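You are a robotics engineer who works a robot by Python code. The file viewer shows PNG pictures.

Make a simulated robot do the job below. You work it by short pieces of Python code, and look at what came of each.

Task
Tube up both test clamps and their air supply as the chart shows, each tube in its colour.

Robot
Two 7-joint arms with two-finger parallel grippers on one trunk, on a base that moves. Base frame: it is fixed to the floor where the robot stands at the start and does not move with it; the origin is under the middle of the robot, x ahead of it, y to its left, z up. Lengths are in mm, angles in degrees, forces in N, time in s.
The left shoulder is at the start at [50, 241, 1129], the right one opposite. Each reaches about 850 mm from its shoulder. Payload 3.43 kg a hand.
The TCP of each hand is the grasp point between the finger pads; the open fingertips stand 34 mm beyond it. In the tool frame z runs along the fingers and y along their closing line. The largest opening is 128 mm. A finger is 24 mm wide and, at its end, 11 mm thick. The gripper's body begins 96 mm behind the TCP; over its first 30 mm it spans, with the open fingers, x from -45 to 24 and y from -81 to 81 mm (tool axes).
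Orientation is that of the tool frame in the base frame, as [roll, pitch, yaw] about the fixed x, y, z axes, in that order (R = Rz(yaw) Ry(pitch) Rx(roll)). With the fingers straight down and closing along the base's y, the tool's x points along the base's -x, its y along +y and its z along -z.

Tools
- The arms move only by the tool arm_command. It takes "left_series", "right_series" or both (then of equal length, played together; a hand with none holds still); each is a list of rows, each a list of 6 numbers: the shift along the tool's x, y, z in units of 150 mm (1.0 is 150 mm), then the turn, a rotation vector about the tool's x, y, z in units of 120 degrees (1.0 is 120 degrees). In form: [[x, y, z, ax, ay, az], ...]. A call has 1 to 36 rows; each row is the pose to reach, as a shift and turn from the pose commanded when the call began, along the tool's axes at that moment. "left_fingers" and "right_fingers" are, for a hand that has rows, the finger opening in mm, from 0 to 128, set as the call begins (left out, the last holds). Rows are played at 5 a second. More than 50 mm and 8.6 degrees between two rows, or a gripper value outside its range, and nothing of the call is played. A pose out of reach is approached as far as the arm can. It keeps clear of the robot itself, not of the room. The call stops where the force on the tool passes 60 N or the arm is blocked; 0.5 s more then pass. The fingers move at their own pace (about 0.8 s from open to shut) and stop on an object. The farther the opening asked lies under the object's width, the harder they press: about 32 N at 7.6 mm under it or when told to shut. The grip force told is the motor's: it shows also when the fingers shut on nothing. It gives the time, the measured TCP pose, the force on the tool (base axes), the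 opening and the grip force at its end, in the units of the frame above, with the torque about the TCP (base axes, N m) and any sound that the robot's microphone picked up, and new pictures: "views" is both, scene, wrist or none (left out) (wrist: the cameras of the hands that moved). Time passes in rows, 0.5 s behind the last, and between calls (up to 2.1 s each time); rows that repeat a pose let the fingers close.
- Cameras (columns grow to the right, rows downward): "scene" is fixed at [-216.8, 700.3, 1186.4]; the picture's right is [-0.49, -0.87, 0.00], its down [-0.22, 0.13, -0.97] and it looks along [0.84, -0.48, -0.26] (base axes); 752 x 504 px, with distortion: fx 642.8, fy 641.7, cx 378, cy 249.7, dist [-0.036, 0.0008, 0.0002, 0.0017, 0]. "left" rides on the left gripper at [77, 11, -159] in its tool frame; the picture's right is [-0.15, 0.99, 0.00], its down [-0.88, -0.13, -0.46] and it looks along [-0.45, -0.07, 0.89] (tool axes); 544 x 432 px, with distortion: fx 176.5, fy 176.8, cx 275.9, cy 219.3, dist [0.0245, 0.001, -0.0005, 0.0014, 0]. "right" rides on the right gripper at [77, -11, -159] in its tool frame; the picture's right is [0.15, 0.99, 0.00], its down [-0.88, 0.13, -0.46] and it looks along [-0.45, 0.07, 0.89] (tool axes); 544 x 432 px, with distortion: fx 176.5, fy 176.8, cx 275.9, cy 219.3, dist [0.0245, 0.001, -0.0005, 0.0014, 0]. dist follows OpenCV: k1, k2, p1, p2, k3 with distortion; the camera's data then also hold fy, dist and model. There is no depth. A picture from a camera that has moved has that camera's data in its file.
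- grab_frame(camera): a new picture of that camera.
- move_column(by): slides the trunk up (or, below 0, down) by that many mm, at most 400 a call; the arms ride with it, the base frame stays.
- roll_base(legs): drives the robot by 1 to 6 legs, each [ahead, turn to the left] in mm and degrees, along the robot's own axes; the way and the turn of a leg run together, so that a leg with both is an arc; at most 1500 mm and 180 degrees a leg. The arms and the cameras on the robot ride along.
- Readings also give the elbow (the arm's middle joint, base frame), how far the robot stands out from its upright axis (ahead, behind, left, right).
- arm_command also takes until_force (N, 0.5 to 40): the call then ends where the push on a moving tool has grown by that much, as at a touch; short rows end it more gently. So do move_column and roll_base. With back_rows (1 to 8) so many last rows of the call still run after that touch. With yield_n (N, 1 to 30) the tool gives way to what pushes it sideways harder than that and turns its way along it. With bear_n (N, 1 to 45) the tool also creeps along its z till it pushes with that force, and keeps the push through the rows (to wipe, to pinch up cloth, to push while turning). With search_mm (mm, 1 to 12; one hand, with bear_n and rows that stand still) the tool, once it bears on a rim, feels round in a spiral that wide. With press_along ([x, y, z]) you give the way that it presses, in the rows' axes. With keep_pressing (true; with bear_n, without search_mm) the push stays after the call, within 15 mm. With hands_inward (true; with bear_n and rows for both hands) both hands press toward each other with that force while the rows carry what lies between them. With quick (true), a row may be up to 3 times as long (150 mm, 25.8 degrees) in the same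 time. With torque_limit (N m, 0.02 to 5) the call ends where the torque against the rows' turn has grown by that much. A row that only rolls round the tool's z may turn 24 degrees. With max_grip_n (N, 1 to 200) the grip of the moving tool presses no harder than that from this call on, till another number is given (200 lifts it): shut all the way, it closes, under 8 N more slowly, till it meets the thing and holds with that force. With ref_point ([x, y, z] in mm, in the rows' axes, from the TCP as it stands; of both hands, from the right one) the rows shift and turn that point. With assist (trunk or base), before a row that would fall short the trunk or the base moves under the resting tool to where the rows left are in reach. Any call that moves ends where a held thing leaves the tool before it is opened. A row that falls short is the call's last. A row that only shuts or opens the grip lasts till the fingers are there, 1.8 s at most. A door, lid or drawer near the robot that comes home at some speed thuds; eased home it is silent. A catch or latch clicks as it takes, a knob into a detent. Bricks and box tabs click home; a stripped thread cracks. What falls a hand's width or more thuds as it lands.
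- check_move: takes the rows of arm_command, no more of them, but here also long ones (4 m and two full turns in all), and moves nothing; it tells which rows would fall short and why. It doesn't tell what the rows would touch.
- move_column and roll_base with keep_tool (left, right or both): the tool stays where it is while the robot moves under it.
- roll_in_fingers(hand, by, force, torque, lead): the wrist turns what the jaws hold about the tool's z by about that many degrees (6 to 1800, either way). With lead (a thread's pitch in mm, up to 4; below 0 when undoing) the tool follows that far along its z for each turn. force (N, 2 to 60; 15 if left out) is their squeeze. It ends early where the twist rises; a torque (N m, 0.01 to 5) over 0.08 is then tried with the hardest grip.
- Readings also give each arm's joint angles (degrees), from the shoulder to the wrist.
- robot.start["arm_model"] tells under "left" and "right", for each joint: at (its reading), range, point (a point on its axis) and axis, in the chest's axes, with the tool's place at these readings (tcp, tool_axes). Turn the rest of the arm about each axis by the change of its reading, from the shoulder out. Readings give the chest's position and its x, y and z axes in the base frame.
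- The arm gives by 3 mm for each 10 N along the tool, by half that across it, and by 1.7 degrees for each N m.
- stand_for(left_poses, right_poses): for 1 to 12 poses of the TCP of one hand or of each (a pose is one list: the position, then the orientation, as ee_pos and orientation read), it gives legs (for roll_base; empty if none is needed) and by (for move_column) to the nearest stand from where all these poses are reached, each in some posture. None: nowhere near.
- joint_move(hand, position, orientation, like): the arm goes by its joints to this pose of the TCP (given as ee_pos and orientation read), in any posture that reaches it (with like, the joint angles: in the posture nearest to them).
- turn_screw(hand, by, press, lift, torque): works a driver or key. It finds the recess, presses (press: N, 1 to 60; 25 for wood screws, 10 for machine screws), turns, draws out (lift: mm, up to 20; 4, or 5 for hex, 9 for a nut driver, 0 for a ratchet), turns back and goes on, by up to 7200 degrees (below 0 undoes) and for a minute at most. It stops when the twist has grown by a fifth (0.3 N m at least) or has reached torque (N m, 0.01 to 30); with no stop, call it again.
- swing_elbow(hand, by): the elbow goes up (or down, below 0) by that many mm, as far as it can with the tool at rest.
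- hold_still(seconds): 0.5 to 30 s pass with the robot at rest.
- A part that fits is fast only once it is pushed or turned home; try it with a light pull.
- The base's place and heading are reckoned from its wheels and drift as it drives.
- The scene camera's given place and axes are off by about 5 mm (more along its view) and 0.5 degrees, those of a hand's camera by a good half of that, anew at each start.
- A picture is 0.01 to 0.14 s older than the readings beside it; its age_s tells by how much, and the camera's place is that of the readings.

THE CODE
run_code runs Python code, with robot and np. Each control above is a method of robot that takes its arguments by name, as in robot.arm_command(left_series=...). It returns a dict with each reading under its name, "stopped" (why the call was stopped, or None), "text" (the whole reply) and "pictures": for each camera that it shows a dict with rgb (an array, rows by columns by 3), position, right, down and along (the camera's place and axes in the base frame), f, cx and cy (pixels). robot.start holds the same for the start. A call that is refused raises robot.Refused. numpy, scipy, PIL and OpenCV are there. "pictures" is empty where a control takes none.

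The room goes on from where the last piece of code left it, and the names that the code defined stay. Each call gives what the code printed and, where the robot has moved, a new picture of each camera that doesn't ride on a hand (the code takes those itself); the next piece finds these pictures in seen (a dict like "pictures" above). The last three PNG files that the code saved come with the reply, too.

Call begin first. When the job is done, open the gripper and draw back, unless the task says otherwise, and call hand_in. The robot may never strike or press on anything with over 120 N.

Request:
begin()

```text
The code runs in /workdir/runs/start0.
time: 0.0
left_ee_pos: [334.5, 286.2, 1206.0]
left_orientation: [-179.9, -0.1, -180.0]
left_ft_force: [1.0, 1.1, 0.0]
left_torque: [0.04, 0.03, -0.03]
left_gripper_width: 127.9
left_grasp_force: 0.1
left_joint angles: [-6.0, 137.2, 38.5, 99.2, -37.5, 102.5, -145.0]
left_elbow: [92.4, 442.0, 1361.5]
right_ee_pos: [304.5, -25.3, 1124.7]
right_orientation: [180.0, 0.1, 179.9]
right_ft_force: [-0.4, -0.5, 0.4]
right_torque: [0.0, 0.0, 0.02]
right_gripper_width: 127.8
right_grasp_force: 0.0
right_joint angles: [107.3, 12.8, -62.4, 104.2, -63.6, 114.5, -78.6]
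right_elbow: [339.2, -292.5, 1230.8]
trunk travel left (down, up): [-300.0, 101.0]
robot x, y, heading: [0.5, -1.3, 0.0]
stands out: [403.0, 280.0, 517.0, 354.0]
chest position: [-0.8, -0.1, 1128.4]
chest axes: [[1.0, 0.0, 0.0], [0.0, 1.0, 0.0], [0.0, 0.0, 1.0]]
at 0 s; pictures: scene
```

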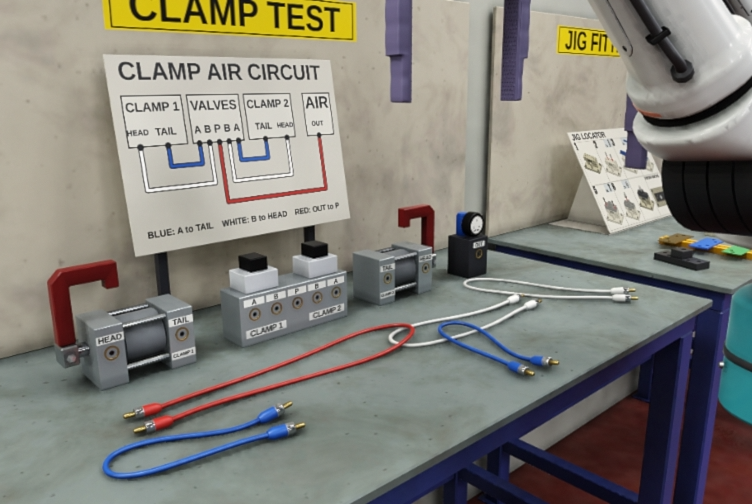

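```python
from PIL import Image
import cv2, json
print(robot.start.keys())
for k,v in robot.start.items():
    if k not in('pictures','text'): print(k,v)
P={}
for c in ['scene','left','right']:
    r=robot.grab_frame(camera=c)
    print(r.keys())
    p=r['pictures'][c] if 'pictures' in r else r
    P[c]=p
    print({k:v for k,v in p.items() if k!='rgb'})
    im=Image.fromarray(p['rgb']); im=im.resize((im.width*2,im.height*2),Image.LANCZOS); im.save(c+'.png')
```

```text
dict_keys(['stopped', 'text', 'time', 'left_ee_pos', 'left_orientation', 'left_ft_force', 'left_torque', 'left_gripper_width', 'left_grasp_force', 'left_joint angles', 'left_elbow', 'right_ee_pos', 'right_orientation', 'right_ft_force', 'right_torque', 'right_gripper_width', 'right_grasp_force', 'right_joint angles', 'right_elbow', 'trunk travel left (down, up)', 'robot x, y, heading', 'stands out', 'chest position', 'chest axes', 'pictures', 'arm_model'])
stopped None
time 0.0
left_ee_pos [334.5, 286.2, 1206.0]
left_orientation [-179.9, -0.1, -180.0]
left_ft_force [1.0, 1.1, 0.0]
left_torque [0.04, 0.03, -0.03]
left_gripper_width 127.9
left_grasp_force 0.1
left_joint angles [-6.0, 137.2, 38.5, 99.2, -37.5, 102.5, -145.0]
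left_elbow [92.4, 442.0, 1361.5]
right_ee_pos [304.5, -25.3, 1124.7]
right_orientation [180.0, 0.1, 179.9]
right_ft_force [-0.4, -0.5, 0.4]
right_torque [0.0, 0.0, 0.02]
right_gripper_width 127.8
right_grasp_force 0.0
right_joint angles [107.3, 12.8, -62.4, 104.2, -63.6, 114.5, -78.6]
right_elbow [339.2, -292.5, 1230.8]
trunk travel left (down, up) [-300.0, 101.0]
robot x, y, heading [0.5, -1.3, 0.0]
stands out [403.0, 280.0, 517.0, 354.0]
chest position [-0.8, -0.1, 1128.4]
chest axes [[1.0, 0.0, 0.0], [0.0, 1.0, 0.0], [0.0, 0.0, 1.0]]
arm_model {'left': {'at': [-6.0, 137.22, 38.46, 99.22, -37.48, 102.5, -145.02], 'range': [[-66.0, 170.0], [-23.0, 147.0], [-147.0, 147.0], [2.0, 144.0], [-164.0, 164.0], [-115.0, 115.0], [-172.0, 172.0]], 'point': [[50.0, 176.8, 0.0], [50.0, 241.2, 0.0], [57.1, 304.3, 67.9], [90.3, 442.6, 233.1], [171.2, 400.8, 269.4], [334.4, 286.7, 313.6], [334.4, 286.6, 258.6]], 'axis': [[0.0, -1.0, 0.0], [0.9945, 0.0, -0.1046], [-0.0767, -0.6792, -0.73], [0.563, 0.5747, -0.5939], [-0.8, 0.5595, -0.2168], [0.5731, 0.8195, 0.0001], [-0.0004, 0.0001, 1.0]], 'slides': [False, False, False, False, False, False, False], 'tcp': [334.5, 286.6, 77.6], 'tool_axes': [[-1.0, -0.0003, -0.0004], [-0.0003, 1.0, -0.0001], [0.0004, -0.0001, -1.0]]}, 'right': {'at': [107.3, 12.79, -62.38, 104.2, -63.61, 114.48, -78.57], 'range': [[-66.0, 170.0], [-23.0, 147.0], [-147.0, 147.0], [2.0, 144.0], [-164.0, 164.0], [-115.0, 115.0], [-172.0, 172.0]], 'point': [[50.0, -176.7, 0.0], [50.0, -241.1, 0.0], [136.6, -261.7, 27.0], [339.6, -292.5, 99.9], [340.6, -206.9, 147.8], [303.8, -25.0, 232.4], [303.8, -25.0, 177.4]], 'axis': [[0.0, -1.0, 0.0], [0.2974, 0.0, -0.9548], [0.9311, -0.2214, 0.29], [-0.3615, -0.4521, 0.8154], [-0.1804, 0.892, 0.4145], [-0.9801, -0.1984, 0.0005], [-0.0005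, 0.0001, -1.0]], 'slides': [False, False, False, False, False, False, False], 'tcp': [303.7, -25.0, -3.6], 'tool_axes': [[-1.0, -0.0003, 0.0005], [-0.0003, 1.0, 0.0001], [-0.0005, 0.0001, -1.0]]}}
dict_keys(['stopped', 'text', 'taken', 'pictures'])
{'position': array([-216.8,  700.3, 1186.4]), 'right': array([-0.4926, -0.8703,  0.    ]), 'down': array([-0.2231,  0.1263, -0.9666]), 'along': array([ 0.8412, -0.4761, -0.2564]), 'f': 642.8, 'cx': 378.0, 'cy': 249.7, 'fy': 641.7, 'dist': array([-0.036 ,  0.0008,  0.0002,  0.0017,  0.    ]), 'model': 'radial', 'age_s': 0.088}
dict_keys(['stopped', 'text', 'taken', 'pictures'])
{'position': array([ 257. ,  298.3, 1365.2]), 'right': array([ 1.460e-01,  9.893e-01, -2.000e-04]), 'down': array([ 0.8801, -0.1298,  0.4567]), 'along': array([ 0.4518, -0.0669, -0.8896]), 'f': 176.5, 'cx': 275.9, 'cy': 219.3, 'fy': 176.8, 'dist': array([ 0.0245,  0.001 , -0.0005,  0.0014,  0.    ]), 'model': 'radial', 'age_s': 0.036}
dict_keys(['stopped', 'text', 'taken', 'pictures'])
{'position': array([ 226.1,  -36.4, 1284.4]), 'right': array([-1.475e-01,  9.891e-01,  3.000e-04]), 'down': array([0.8803, 0.1312, 0.4559]), 'along': array([ 0.4508,  0.0676, -0.89  ]), 'f': 176.5, 'cx': 275.9, 'cy': 219.3, 'fy': 176.8, 'dist': array([ 0.0245,  0.001 , -0.0005,  0.0014,  0.    ]), 'model': 'radial', 'age_s': 0.021}
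at 0 s; pictures: scene.png, left.png, right.png
```

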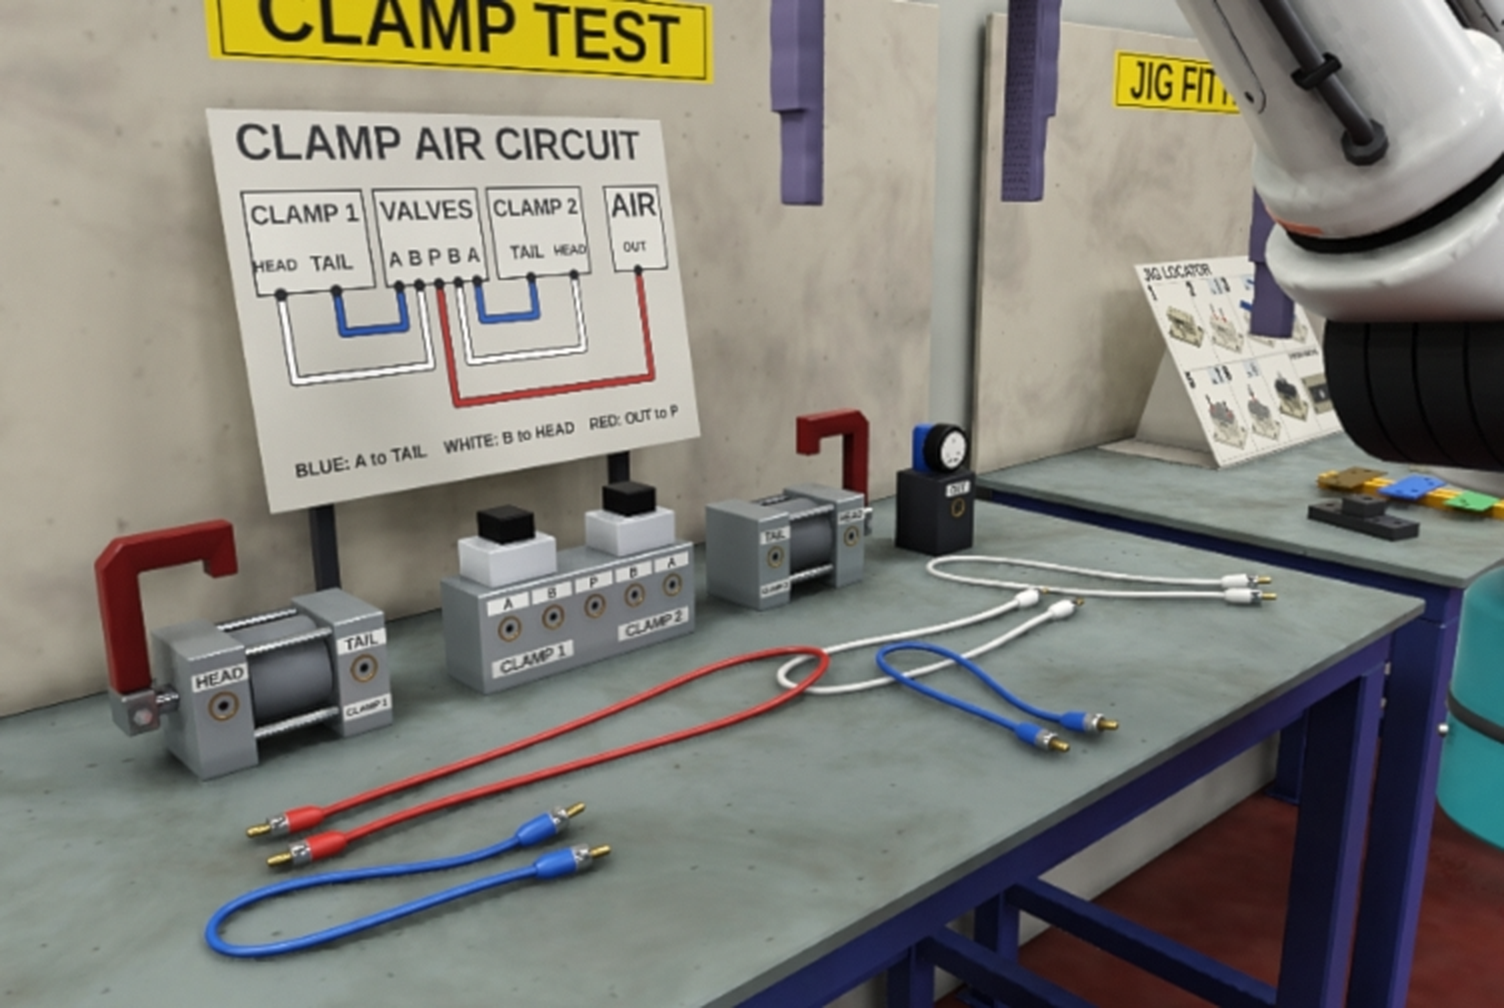

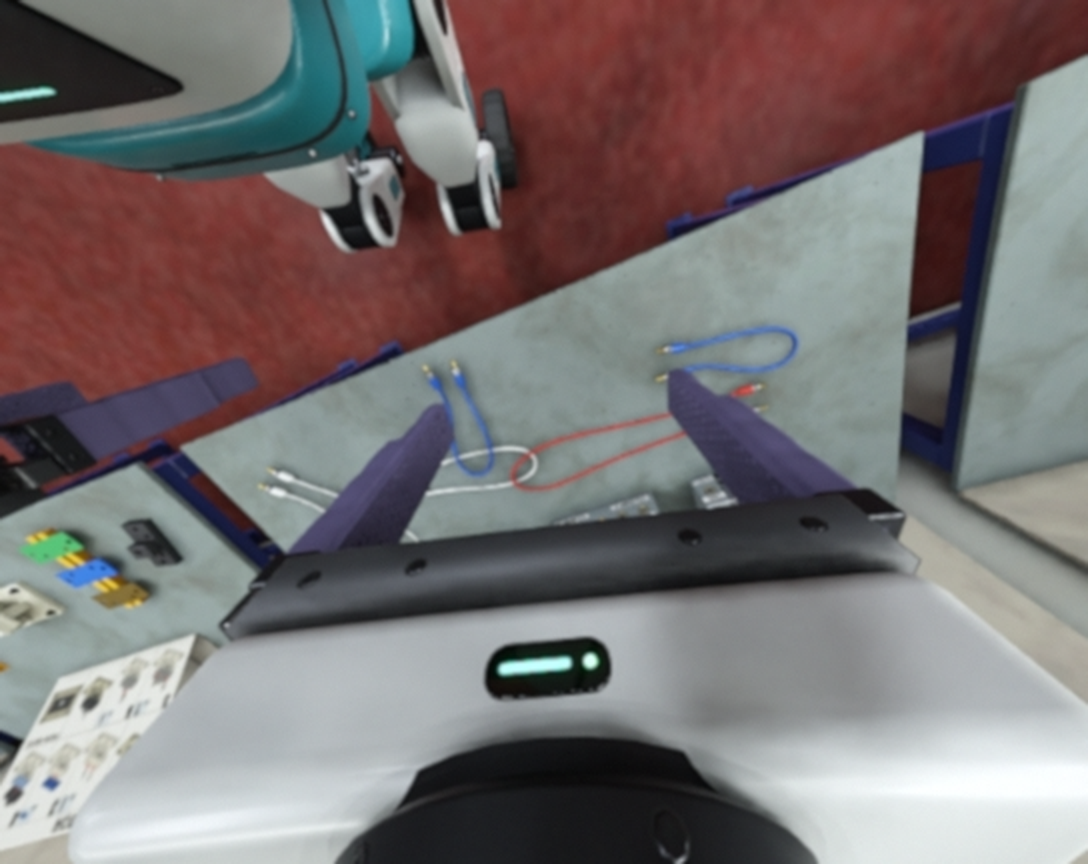

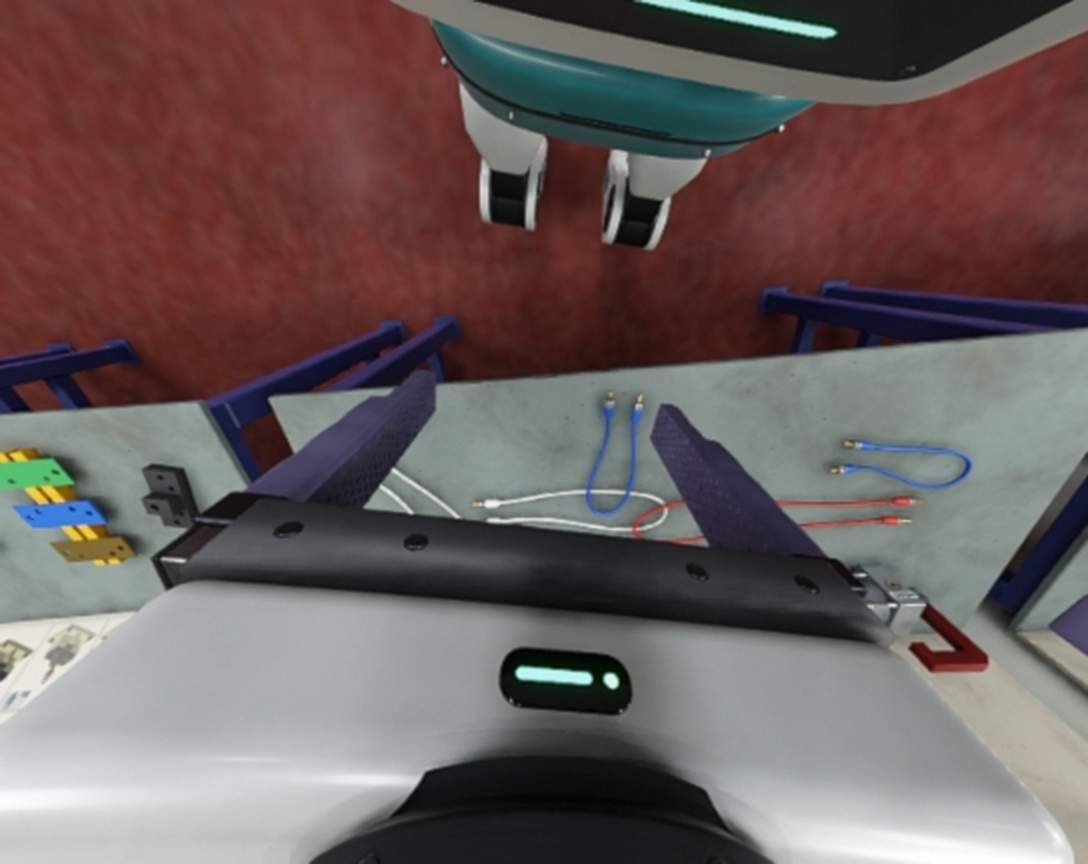

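```python
from scipy.spatial.transform import Rotation as Rot
np.set_printoptions(precision=2,suppress=True)
def K(p): return np.array([[p['f'],0,p['cx']],[0,p['fy'],p['cy']],[0,0,1.]])
def camR(p):
    R=np.array([p['right'],p['down'],p['along']],float).T
    u,s,vt=np.linalg.svd(R); return u@vt
def ray(p,uv):
    n=cv2.undistortPoints(np.array([[uv]],float),K(p),np.array(p['dist'],float))[0,0]
    d=camR(p)@np.array([n[0],n[1],1]); return np.array(p['position'],float),d/np.linalg.norm(d)
def proj(p,X):
    X=np.atleast_2d(np.array(X,float)); c=(X-p['position'])@camR(p)
    uv,_=cv2.projectPoints(c,np.zeros(3),np.zeros(3),K(p),np.array(p['dist'],float)); return uv[:,0,:].squeeze()
def tri(obs):
    A=np.zeros((3,3));b=np.zeros(3)
    for p,uv in obs:
        o,d=ray(p,uv); M=np.eye(3)-np.outer(d,d);A+=M;b+=M@o
    X=np.linalg.solve(A,b)
    return X,[np.round(proj(p,X)-np.array(uv),1).tolist() for p,uv in obs]
def onz(p,uv,z):
    o,d=ray(p,uv); return o+d*(z-o[2])/d[2]
def onplane(p,uv,P0,n):
    o,d=ray(p,uv); return o+d*((np.array(P0)-o)@n)/(d@n)
h=lambda u,v:(u/2-.25,v/2-.25)
S,L,Rr=P['scene'],P['left'],P['right']
for name,a,b,c in [('blue1 far',(583,807),(657,379),(829,470)),('blue1 near',(608,849),(657,351),(842,443)),
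   ('red near',(268,863),(765,386),(921,502)),('red far',(248,832),(768,409),(912,521)),
   ('blue2 a',(1068,747),(454,361),(641,394)),('blue2 b',(1117,726),(425,365),(611,391))]:
    print(name,*tri([(S,h(*a)),(L,h(*b)),(Rr,h(*c))]))
print('corner',*tri([(S,h(1425,603)),(L,h(181,447)),(Rr,h(269,396))]))
```

```text
blue1 far [459.8  441.67 800.35] [[-0.8, -0.3], [-0.3, 0.3], [0.2, -0.4]]
blue1 near [415.09 443.83 793.91] [[-0.4, 0.1], [-0.3, 0.2], [0.3, -0.1]]
red near [500.15 622.26 793.32] [[-0.6, -1.3], [0.2, -0.2], [-0.7, -0.3]]
red far [539.15 628.47 796.63] [[-1.7, -1.7], [-0.3, -0.8], [-0.7, 0.1]]
blue2 a [381.38 117.39 796.3 ] [[-0.8, 0.0], [-0.3, -0.1], [0.0, -0.1]]
blue2 b [380.74  71.84 801.96] [[-0.3, -0.1], [-0.0, 0.2], [0.0, -0.3]]
corner [ 473.28 -427.98  777.62] [[0.8, -0.2], [0.4, 0.4], [0.3, -0.2]]
at 0 s; pictures: none, as the robot has not moved
```

```python
def ortho(p,z,xr=(250,950),yr=(-500,800),s=1.0,grid=100):
    xs=np.arange(xr[1],xr[0],-1/s); ys=np.arange(yr[1],yr[0],-1/s)
    Y,X=np.meshgrid(ys,xs); pts=np.stack([X,Y,np.full_like(X,z)],-1).reshape(-1,3)
    c=(pts-p['position'])@camR(p); xn=c[:,0]/c[:,2]; yn=c[:,1]/c[:,2]
    k1,k2,p1,p2,k3=p['dist']; r2=xn**2+yn**2; f=1+k1*r2+k2*r2**2
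    xd=xn*f+2*p1*xn*yn+p2*(r2+2*xn**2); yd=yn*f+p1*(r2+2*yn**2)+2*p2*xn*yn
    u=(xd*p['f']+p['cx']).reshape(X.shape).astype('f4'); v=(yd*p['fy']+p['cy']).reshape(X.shape).astype('f4')
    u[(c[:,2]<=0).reshape(X.shape)]=-10
    im=cv2.remap(np.ascontiguousarray(p['rgb']),u,v,cv2.INTER_CUBIC)
    if grid:
        for x in range(int(np.ceil(xr[0]/grid)*grid),int(xr[1]),grid):
            r=int((xr[1]-x)*s); cv2.line(im,(0,r),(12,r),(255,255,0),1); cv2.putText(im,str(x),(14,r+4),0,0.4,(255,255,0),1)
            for y in range(int(np.ceil(yr[0]/grid)*grid),int(yr[1]),grid):
                cv2.drawMarker(im,(int((yr[1]-y)*s),r),(255,255,0),0,5)
        for y in range(int(np.ceil(yr[0]/grid)*grid),int(yr[1]),grid):
            cc=int((yr[1]-y)*s); cv2.putText(im,str(y),(cc-12,12),0,0.4,(255,255,0),1)
    return im
def save(im,name): Image.fromarray(im).save(name)
save(ortho(S,793),'o1.png'); save(ortho(Rr,793),'o2.png')
for n,uv in dict(c1=(201,780),c1b=(391,725),v=(485,694),vb=(694,637),c2=(757,611),c2b=(862,582),air=(936,556),airb=(973,547)).items():
    print(n,onz(S,h(*uv),787))
```

```text
c1 [640.18 642.37 787.  ]
c1b [665.52 508.4  787.  ]
v [686.79 430.25 787.  ]
vb [717.38 233.66 787.  ]
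c2 [748.23 153.59 787.  ]
c2b [770.34  23.25 787.  ]
air [803.17 -91.57 787.  ]
airb [ 809.56 -145.47  787.  ]
at 0 s; pictures: o1.png, o2.png
```

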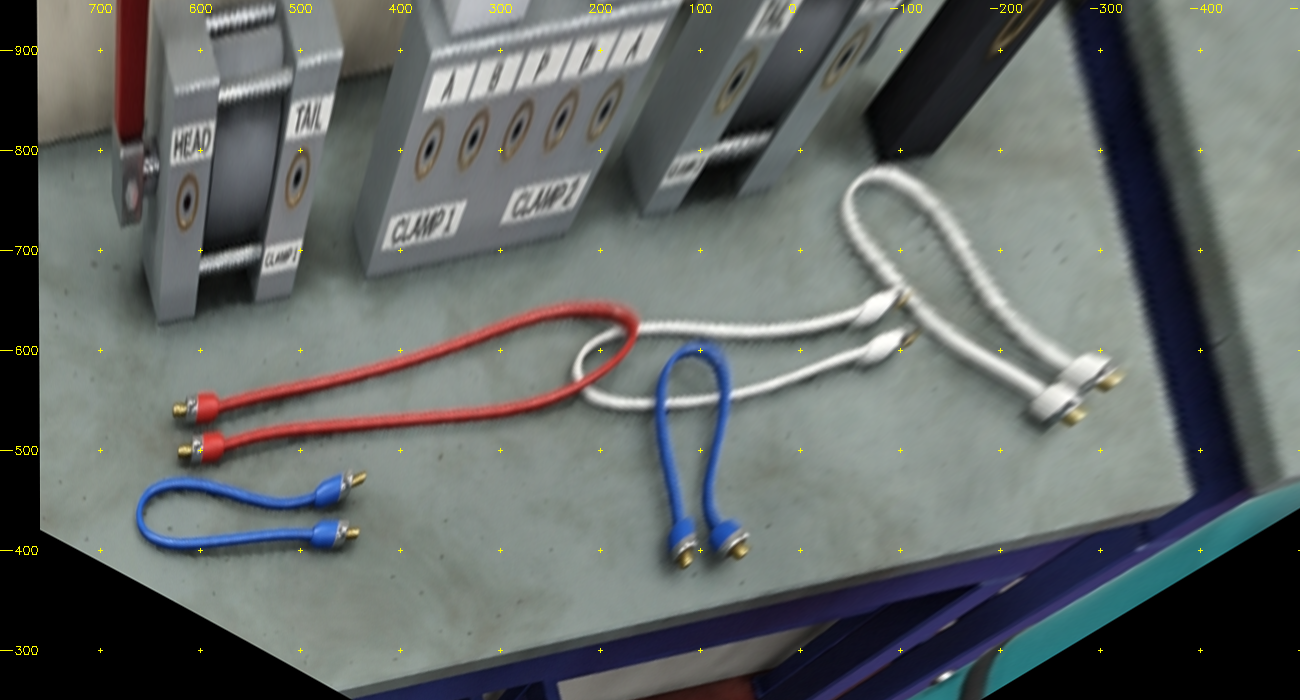

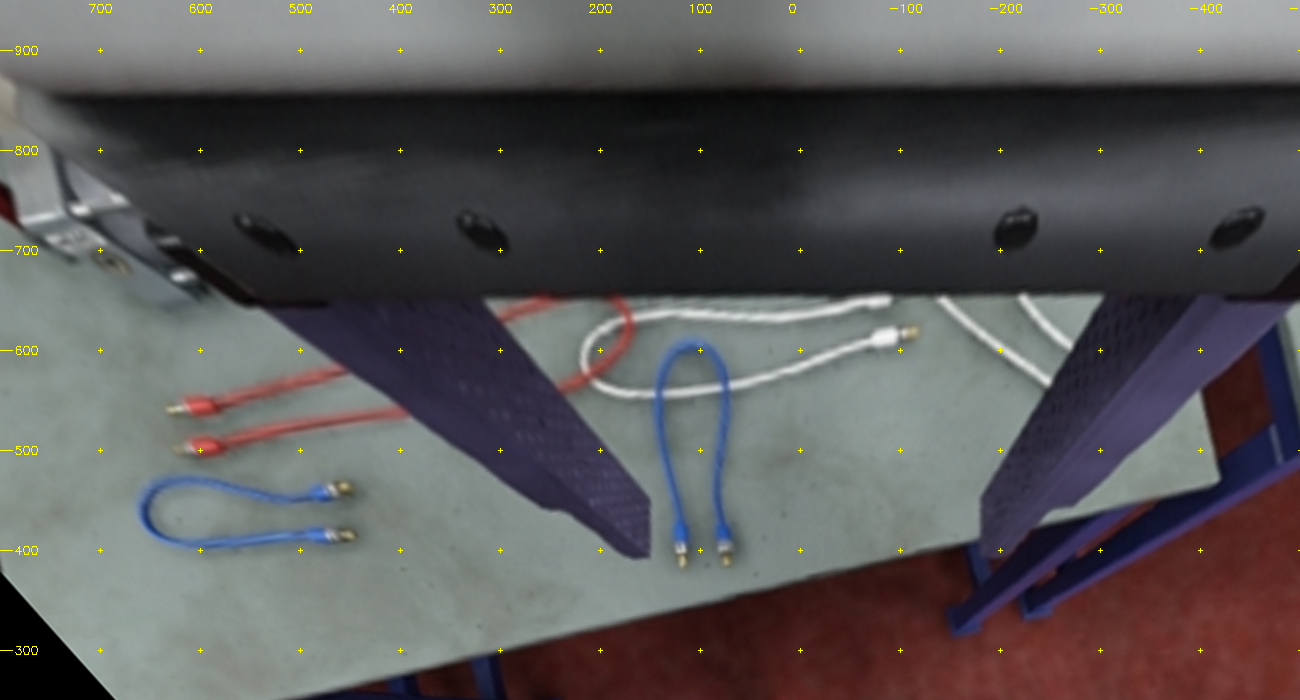

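```python
import time
ST=dict(robot.start)
def upd(r):
    for k,v in r.items():
        if k not in('pictures',): ST[k]=v
    return r
def pose(hd):
    return np.array(ST[hd+'_ee_pos'],float),Rot.from_euler('xyz',ST[hd+'_orientation'],degrees=True).as_matrix()
def ori(phi,th,roll=0):
    f,t=np.radians([phi,th]); hh=np.array([np.cos(f),np.sin(f),0]); ez=np.array([0,0,1.])
    z=np.sin(t)*hh-np.cos(t)*ez; x=-np.cos(t)*hh-np.sin(t)*ez; R=np.array([x,np.cross(z,x),z]).T
    return Rot.from_rotvec(hh*np.radians(roll)).as_matrix()@R
def eul(R): return Rot.from_matrix(R).as_euler('xyz',degrees=True).tolist()
def rows_for(hd,wps,step=35,astep=7,start=None):
    p0,R0=pose(hd) if start is None else start
    rows=[];pa,Ra=p0,R0
    for pb,Rb in wps:
        pb=np.array(pb,float); Rb=Ra if Rb is None else Rb
        rv=Rot.from_matrix(Ra.T@Rb).as_rotvec()
        n=max(1,int(np.ceil(max(np.linalg.norm(pb-pa)/step,np.degrees(np.linalg.norm(rv))/astep))))
        for i in range(1,n+1):
            p=pa+(pb-pa)*i/n; R=Ra@Rot.from_rotvec(rv*i/n).as_matrix()
            rows.append(list(R0.T@(p-p0)/150)+list(np.degrees(Rot.from_matrix(R0.T@R).as_rotvec())/120))
        pa,Ra=pb,Rb
    return [[float(x) for x in r] for r in rows]
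def status(hd,r=None):
    p,R=pose(hd); hh=-R[:,0]+0*R[:,2]; y=R[:,1]
    phi=np.degrees(np.arctan2(-y[0],y[1])); f=np.radians(phi); H=np.array([np.cos(f),np.sin(f),0])
    th=np.degrees(np.arctan2(R[:,2]@H,-R[2,2]))
    print(hd,'t',ST['time'],'p',p,'phi %.1f th %.1f roll %.1f'%(phi,th,np.degrees(np.arcsin(y[2]))),'F',ST[hd+'_ft_force'],'w',ST[hd+'_gripper_width'],'g',ST[hd+'_grasp_force'],'q',np.round(ST[hd+'_joint angles']).astype(int).tolist(),'el',np.round(ST[hd+'_elbow']).tolist(),'stop',ST['stopped'])
def extra(r):
    known=('time:','left_','right_','trunk travel','robot x','stands out','chest ')
    ls=[l for l in r['text'].split('\n') if l.strip() and not l.startswith(known)]
    if ls: print('   >>',' | '.join(ls))
def go(hd,wps,fingers=None,step=35,astep=7,hold=0,quiet=False,**kw):
    rows=rows_for(hd,wps,step,astep); rows+= [rows[-1]]*hold
    assert len(rows)<=36,len(rows)
    a={hd+'_series':rows}
    if fingers is not None: a[hd+'_fingers']=fingers
    r=upd(robot.arm_command(**a,**kw))
    if not quiet: status(hd)
    extra(r)
    return r
def chk(hd,wps,step=60,astep=15):
    r=robot.check_move(**{hd+'_series':rows_for(hd,wps,step,astep)}); print(r['text']); return r
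def grab(c): return robot.grab_frame(camera=c)['pictures'][c]
def show(p,name,box=None,s=2,flip=False,marks=None,ticks=True):
    im=p['rgb']; H,W=im.shape[:2]
    x0,y0,x1,y1=box if box else (0,0,W,H)
    x0,y0=max(0,int(x0)),max(0,int(y0));x1,y1=min(W,int(x1)),min(H,int(y1))
    o=cv2.resize(np.ascontiguousarray(im[y0:y1,x0:x1]),None,fx=s,fy=s,interpolation=cv2.INTER_CUBIC)
    if marks is not None:
        for m in np.atleast_2d(marks):
            cv2.drawMarker(o,(int(round((m[0]-x0+.5)*s-.5)),int(round((m[1]-y0+.5)*s-.5))),(0,255,0),0,9)
    if ticks:
        d=50 if s<3 else (20 if s<6 else 10)
        for u in range(int(np.ceil(x0/d)*d),x1,d):
            c=int((u-x0+.5)*s); cv2.line(o,(c,0),(c,6),(255,255,0),1); cv2.putText(o,str(u),(c-12,18),0,0.4,(255,255,0),1)
        for v in range(int(np.ceil(y0/d)*d),y1,d):
            c=int((v-y0+.5)*s); cv2.line(o,(0,c),(6,c),(255,255,0),1); cv2.putText(o,str(v),(8,c+4),0,0.4,(255,255,0),1)
    if name: save(o,name)
    return o
wp=[((480,330,1050),ori(12,20)),((590,310,900),ori(12,35))]
chk('left',wp)
```

```text
every row is in reach
at 0 s; pictures: scene
```

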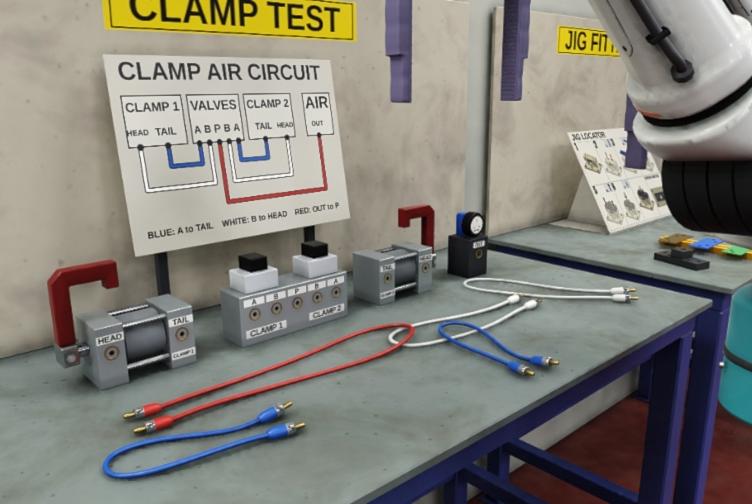

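```python
r=go('left',wp)
V1=grab('left'); show(V1,'a.png')
```

```text
left t 3.2 p [591.3 311.  899.8] phi 12.2 th 35.0 roll 0.1 F [0.0, 0.6, 0.1] w 127.9 g 0.0 q [-54, 139, 33, 103, -110, 42, -97] el [256.0, 433.0, 1257.0] stop None
   >> left joints allow a turn about the tool's z of: [80.0, -270.0]
at 3 s; pictures: scene, a.png
```

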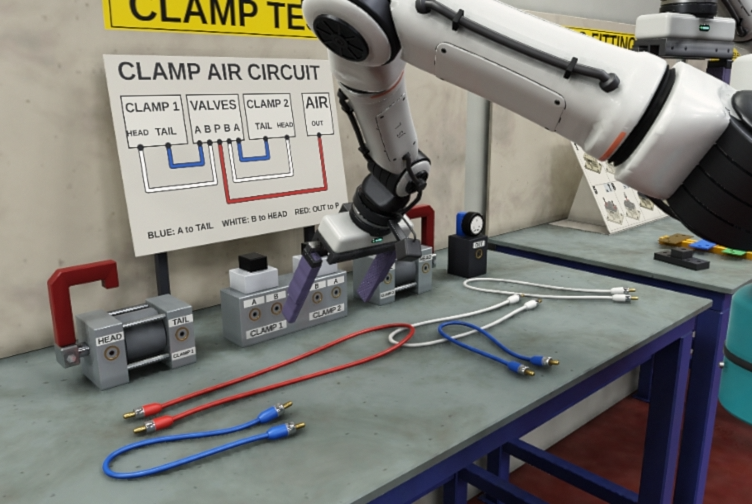

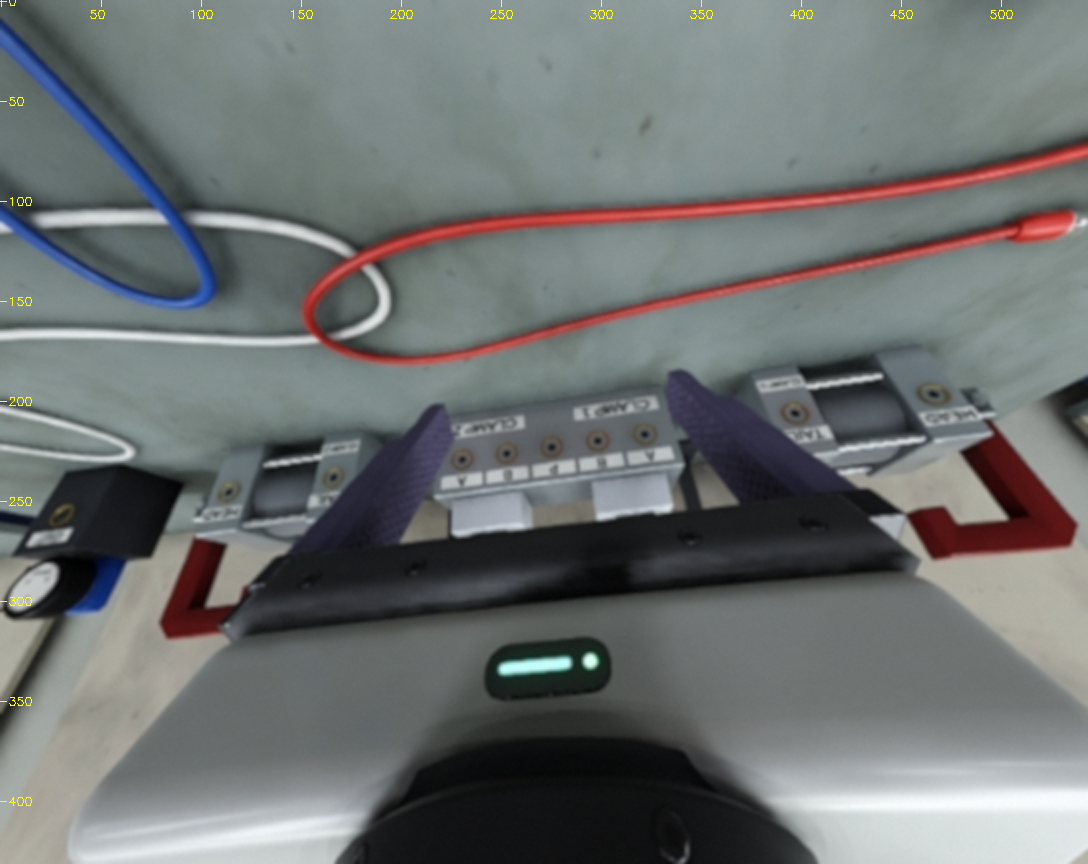

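```python
r=go('left',[((560,450,890),ori(12,35))]); V2=grab('left')
r=go('left',[((540,560,890),ori(12,35))]); V3=grab('left')
show(V2,'a.png'); show(V3,'b.png'); show(P['scene'],'c.png',box=(80,220,500,400),s=3)
```

```text
left t 4.7 p [558.  449.7 890.2] phi 12.1 th 35.0 roll -0.2 F [-0.4, 0.1, -0.6] w 127.9 g 0.1 q [-45, 120, 21, 101, -107, 35, -121] el [174.0, 507.0, 1230.0] stop None
   >> left joints allow a turn about the tool's z of: [80.0, -300.0]
left t 6.0 p [542.  559.6 889.4] phi 12.0 th 35.3 roll 0.1 F [0.5, -0.3, 0.1] w 127.9 g 0.0 q [-39, 109, 16, 89, -91, 33, -152] el [129.0, 534.0, 1198.0] stop None
   >> left joints allow a turn about the tool's z of: [20.0, -320.0]
at 6 s; pictures: scene, a.png, b.png, c.png
```

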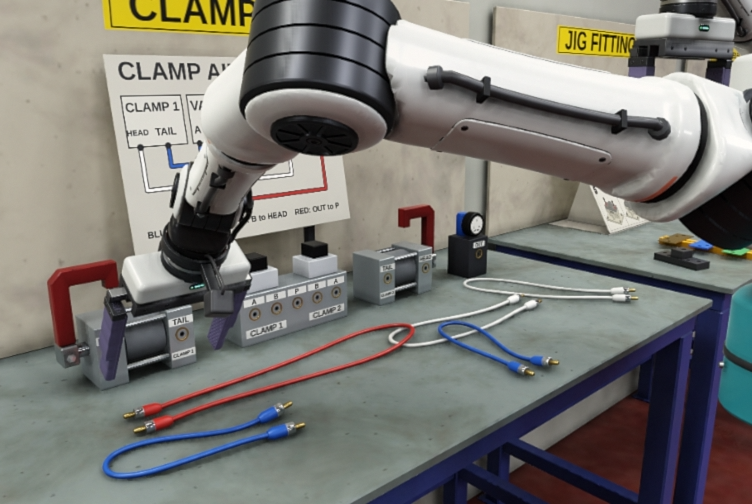

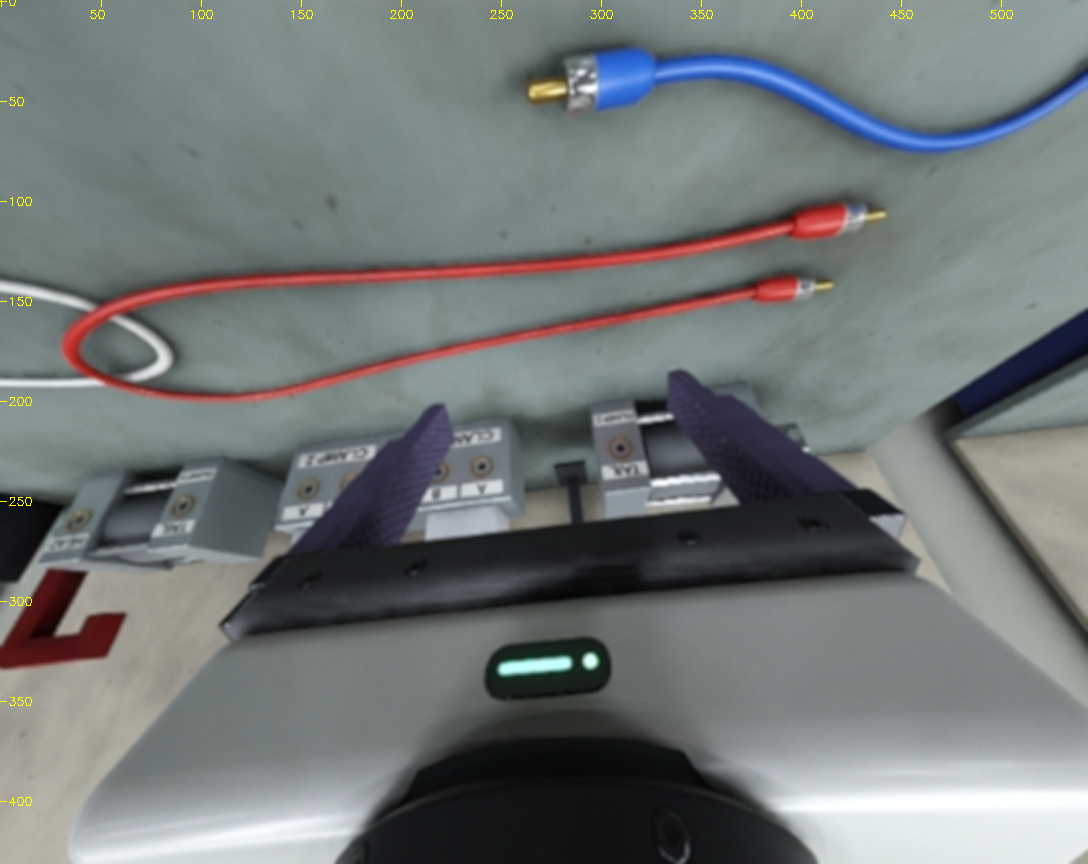

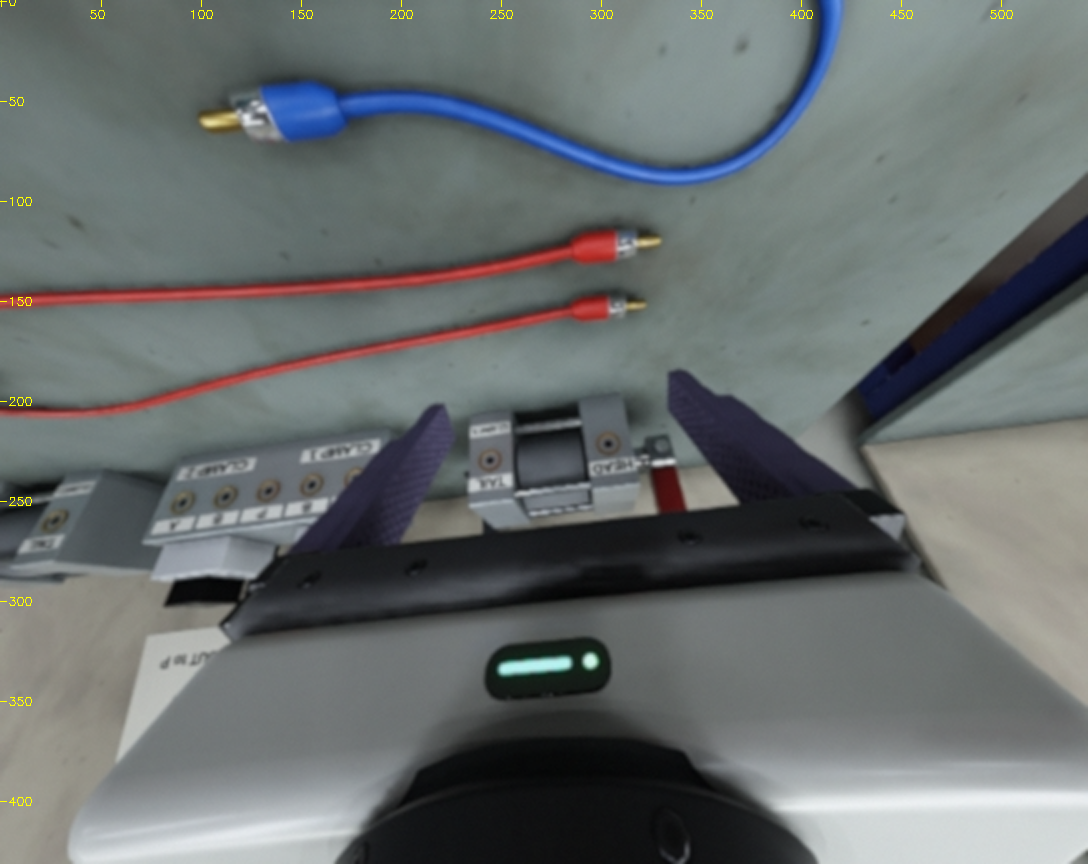

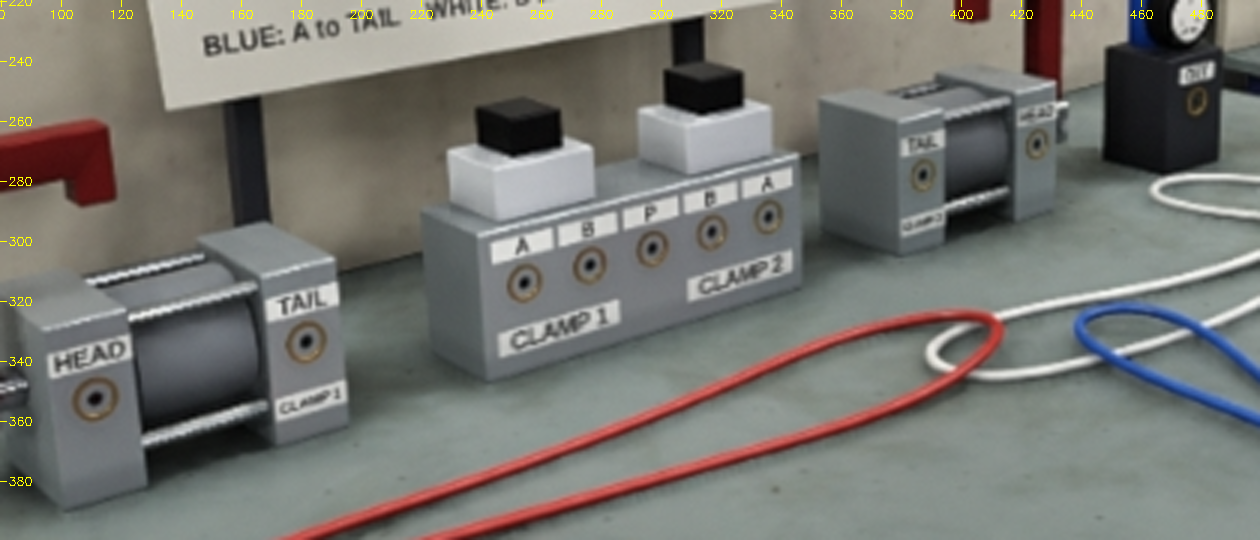

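```python
from scipy import ndimage as ndi, optimize as opt
def sample(p,pts):
    uv=proj(p,pts.reshape(-1,3)).astype('f4').reshape(pts.shape[:-1]+(2,))
    return cv2.remap(np.ascontiguousarray(p['rgb']),uv[...,0],uv[...,1],cv2.INTER_CUBIC)
def dirv(phi): return np.array([np.cos(np.radians(phi)),np.sin(np.radians(phi)),0])
EZ=np.array([0,0,1.])
def facepatch(p,X,psi,half=16,res=0.25):
    a=dirv(psi); l=dirv(psi+90); g=np.arange(-half,half+res/2,res)
    U,V=np.meshgrid(g,g); pts=X-U[...,None]*l-V[...,None]*EZ
    return sample(p,pts),g
def portfit(p,X,psi=12,maxd=6):
    # centre of radial symmetry on the face plane; returns pixel and score
    im,g=facepatch(p,X,psi,half=18); im=im.astype(float)
    yel=im[...,0]-im[...,2]; lum=im.mean(-1)
    rr=np.arange(-10,10.01,.25); r=np.hypot(*np.meshgrid(rr,rr))
    tY=np.exp(-((r-7.5)/1.8)**2); tY-=tY.mean(); tD=-np.exp(-(r/3)**2); m=r<6; tD=(tD-tD[m].mean())*m
    s1=cv2.matchTemplate(yel.astype('f4'),tY.astype('f4'),cv2.TM_CCOEFF_NORMED)
    s2=cv2.matchTemplate(lum.astype('f4'),tD.astype('f4'),cv2.TM_CCORR); s2=s2/max(s2.max(),1e-6)
    s=s1+0.5*s2; n=s.shape[0]; gg=(np.arange(n)-(n-1)/2)*.25
    s[np.hypot(*np.meshgrid(gg,gg))>maxd]=-9
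    i,j=np.unravel_index(np.argmax(s),s.shape)
    Y=X-gg[j]*dirv(psi+90)-gg[i]*EZ
    return proj(p,Y),float(s1[i,j]),Y
names=['H1','T1','A1','B1','P','B2','A2','T2','H2','OUT']
s0=dict(zip(names,[(111.5,352.5),(181.5,333.5),(254.5,313.5),(276,307.5),(297,302),(316.5,296.5),(335.5,291.5),(387,277.5),(425,267.5),(478.5,253.5)]))
v1=dict(zip(names,[h(934,394),h(794,412),h(644,433),h(597,440),h(551,447),h(507,453),h(462,459),h(333,477),h(229,491),h(62,514)]))
PORT={}
OBS={}
for n in names:
    X,e=tri([(S,s0[n]),(V1,v1[n])]); ob=[]
    for p in (V1,V2,V3,S):
        uv=proj(p,X)
        if 5<uv[0]<p['rgb'].shape[1]-5:
            uv,sc,Y=portfit(p,X)
            if sc>0.6: ob.append((p,uv))
    OBS[n]=ob
    hb=[o for o in ob if o[0] is not S]
    print(n,X,len(ob),*(tri(hb) if len(hb)>1 else ()))
    PORT[n]=tri(hb)[0] if len(hb)>1 else X
show(V2,'a.png',box=(250,10,350,75),s=10); show(V3,'b.png',box=(270,100,350,170),s=10)
save(np.hstack([facepatch(V1,PORT[n],12)[0] for n in names]),'c.png')
```

```text
H1 [642.11 623.33 840.24] 3 [640.39 618.61 845.83] [[-0.0, -0.0], [0.0, 0.0]]
T1 [666.58 525.13 838.8 ] 3 [663.17 521.04 846.01] [[0.0, 0.0], [-0.0, -0.0]]
A1 [695.93 406.06 838.17] 3 [689.72 403.54 846.43] [[-0.0, -0.1], [0.0, 0.1]]
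B1 [707.23 366.44 837.55] 2
P [718.26 326.   836.9 ] 2
B2 [729.23 286.13 836.22] 2
A2 [744.45 243.43 833.49] 2
T2 [843.57  82.13 805.26] 0
H2 [835.07  -8.84 818.24] 1
OUT [ 802.83 -116.02  843.46] 1
at 6 s; pictures: a.png, b.png, c.png
```

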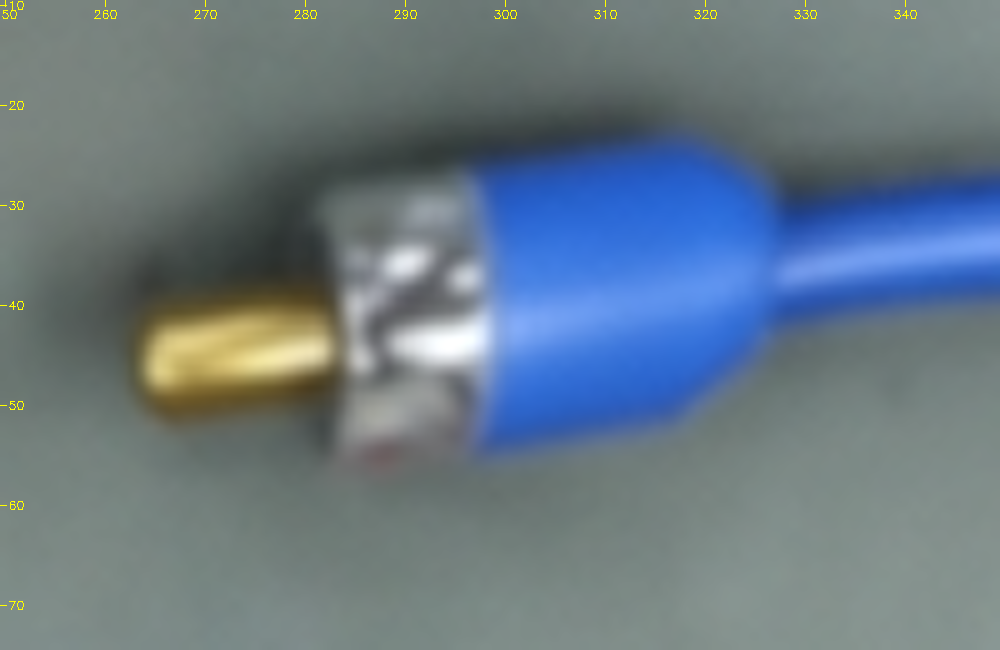

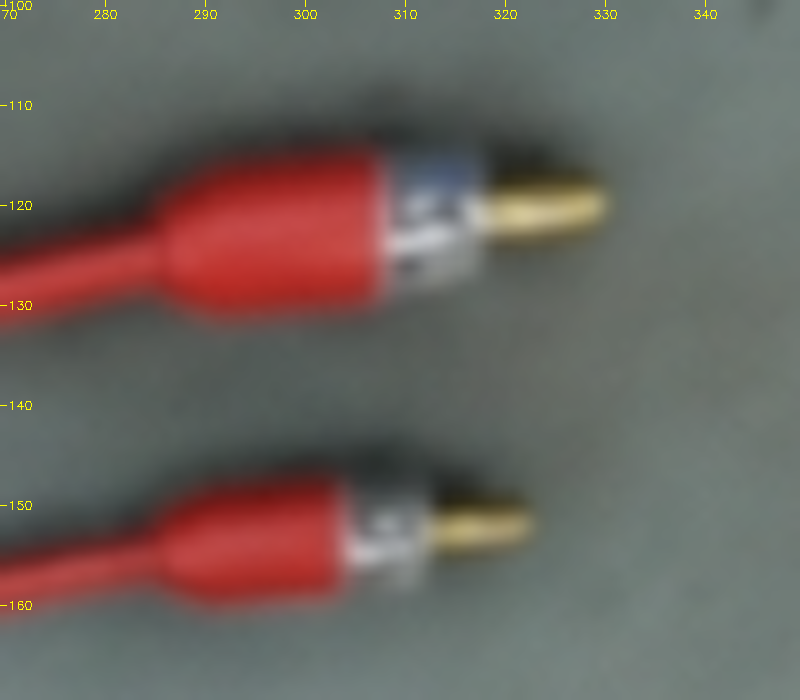

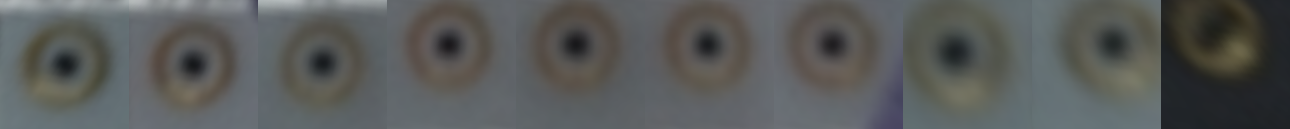

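```python
def portfit(p,X,psi=12,maxd=6):
    im,g=facepatch(p,X,psi,half=22); im=im.astype(float)
    yel=im[...,0]-im[...,2]; lum=im.mean(-1)
    rr=np.arange(-13,13.01,.25); r=np.hypot(*np.meshgrid(rr,rr))
    tY=np.exp(-((r-9.2)/2.0)**2); tY-=tY.mean(); tD=-np.exp(-(r/3.3)**2); m=r<7; tD=(tD-tD[m].mean())*m
    s1=cv2.matchTemplate(yel.astype('f4'),tY.astype('f4'),cv2.TM_CCOEFF_NORMED)
    s2=cv2.matchTemplate(lum.astype('f4'),tD.astype('f4'),cv2.TM_CCORR); s2=s2/max(s2.max(),1e-6)
    s=s1+0.5*s2; n=s.shape[0]; gg=(np.arange(n)-(n-1)/2)*.25
    s[np.hypot(*np.meshgrid(gg,gg))>maxd]=-9
    i,j=np.unravel_index(np.argmax(s),s.shape)
    Y=X-gg[j]*dirv(psi+90)-gg[i]*EZ
    return proj(p,Y),float(s1[i,j]),Y
for n in names:
    X=onz(V1,v1[n],846); ob=[];sc_=[]
    for p in (V1,V2,V3):
        uv=proj(p,X)
        if 5<uv[0]<p['rgb'].shape[1]-5:
            uv,sc,Y=portfit(p,X); sc_.append(round(sc,2))
            if sc>0.7: ob.append((p,uv))
    OBS[n]=ob
    PORT[n]=tri(ob)[0] if len(ob)>1 else X
    print(n,X,sc_,*(tri(ob) if len(ob)>1 else ()), proj(S,PORT[n])-s0[n])
tipb,e=tri([(V2,(263.5,46.5)),(V3,(99,60.5))]);print('blue tip',tipb,e)
bk,e=tri([(V2,(327,36)),(V3,(170,52.5))]);print('blue back',bk,e,np.linalg.norm(bk-tipb))
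z=(tipb[2]+bk[2])/2
for uv in [(263.5,46.5),(283,43.5),(298,41),(318,38),(327,36)]: print(np.linalg.norm(onz(V2,uv,z)-onz(V2,(263.5,46.5),z)))
for a,b in [((305,25),(307,53.5)),((275,39),(276,50.5)),((340,27.5),(341,40.5))]:
    o,d1=ray(V2,a);o,d2=ray(V2,b); print('dia',np.arccos(d1@d2)*np.linalg.norm(onz(V2,np.mean([a,b],0),z)-o))
print('red',*tri([(V2,(442.5,106.5)),(V3,(330.3,119.7))]),*tri([(V2,(416,142.5)),(V3,(322.8,152))]))
print('table spot',*tri([(V1,h(646,125)),(V2,h(331,202))]),*tri([(V3,h(77,222)),(V2,h(331,202))]))
```

```text
H1 [640.45 618.79 846.  ] [0.79, -0.08, 0.74] [640.19 617.93 846.22] [[0.0, 0.1], [-0.0, -0.1]] [ 3.06 -7.24]
T1 [661.66 519.26 846.  ] [0.78, 0.78, 0.79] [662.02 520.22 846.81] [[0.2, 0.0], [-0.3, -0.1], [0.2, 0.0]] [ 2.91 -7.17]
A1 [689.55 403.24 846.  ] [0.81, 0.77, 0.31] [689.5  403.49 846.75] [[-0.0, 0.0], [-0.0, -0.0]] [ 1.77 -6.53]
B1 [699.63 364.64 846.  ] [0.79, 0.25, 0.76] [697.14 364.19 847.25] [[-0.0, -0.2], [0.0, 0.1]] [ 2.41 -6.42]
P [710.08 325.68 846.  ] [0.81, -0.07, 0.71] [705.81 325.34 847.48] [[-0.0, -0.2], [0.0, 0.2]] [ 2.03 -6.51]
B2 [718.99 287.32 846.  ] [0.81, 0.28, 0.69] [ 0.62 -6.04]
A2 [728.   247.35 846.  ] [0.7, 0.71, 0.68] [724.2  247.79 847.51] [[-0.1, -0.3], [0.1, 0.3]] [ 1.57 -6.35]
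T2 [756.34 128.77 846.  ] [0.73, 0.67, 0.59] [ 0.85 -6.16]
H2 [778.66  30.78 846.  ] [0.69, 0.61] [ 0.74 -6.26]
OUT [ 816.11 -129.23  846.  ] [0.6] [ 0.89 -6.74]
blue tip [455.12 438.93 815.  ] [[-0.1, -0.9], [0.5, 0.9]]
blue back [450.06 483.46 806.99] [[0.1, -0.6], [0.2, 0.6]] 45.52308103397472
0.0
13.604755813165585
23.97006534959702
37.65470516009331
43.70447141680346
dia 13.538122372274794
dia 5.503442043945665
dia 6.292312504374367
red [494.34 618.59 805.21] [[0.0, -0.1], [-0.0, 0.1]] [533.36 623.35 807.34] [[0.0, -0.3], [0.0, 0.3]]
table spot [504.14 352.28 797.21] [[-0.0, -0.8], [0.3, 0.6]] [503.44 352.22 797.13] [[0.2, 0.2], [-0.1, -0.2]]
at 6 s; pictures: none, as the robot has not moved
```

```python
print('wheelL',*tri([(L,h(472,234)),(Rr,h(634,246))]))
print('wheelR',*tri([(L,h(364,250)),(Rr,h(508,227))]))
print('screw',*tri([(L,h(313,152)),(Rr,h(708,152))]))
print('screw2',*tri([(L,h(160,177)),(Rr,h(511,115))]))
print('edge',[onz(Rr,h(*uv),797) for uv in [(272,396),(450,383),(700,362),(1080,331)]])
pts=np.array([PORT[n] for n in ['H1','T1','A1','B1','P','A2']]); d=np.linalg.svd(pts-pts.mean(0))[2][0]; print(d,np.degrees(np.arctan(-d[0]/d[1])))
for n in names: print(n,PORT[n]@dirv(12.2),PORT[n]@dirv(102.2))
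print(ST['stands out'],ST['robot x, y, heading'],ST['chest position'])
```

```text
wheelL [185.49 127.02 450.14] [[-0.1, -0.7], [-0.2, 0.7]]
wheelR [ 184.26 -135.6   422.41] [[0.1, 0.5], [0.1, -0.5]]
screw [135.25  77.22 918.73] [[-0.0, -0.0], [-0.0, 0.1]]
screw2 [135.08 -82.92 917.07] [[0.0, 0.0], [0.0, -0.0]]
edge [array([ 463.86, -409.7 ,  797.  ]), array([ 405.51, -157.66,  797.  ]), array([324.22, 185.41, 797.  ]), array([221.22, 643.14, 797.  ])]
[ 0.22 -0.98  0.  ] 12.753378624487565
H1 756.3178771301922 468.68472234476855
T1 757.0032913719278 368.57439967143443
A1 759.1926606784252 248.66572998154217
B1 758.3611250198278 208.64110817950922
P 758.618640992082 168.84301141657065
B2 763.4729437403308 128.88941409313074
A2 760.210678820482 89.1515227057544
T2 766.4664276398524 -33.97377364722819
H2 767.5774221428535 -134.4671025598993
OUT 770.3740574807927 -298.7743580174046
[585.0, 280.0, 640.0, 354.0] [0.5, -1.3, 0.0] [-0.7, -0.2, 1128.4]
at 6 s; pictures: none, as the robot has not moved
```

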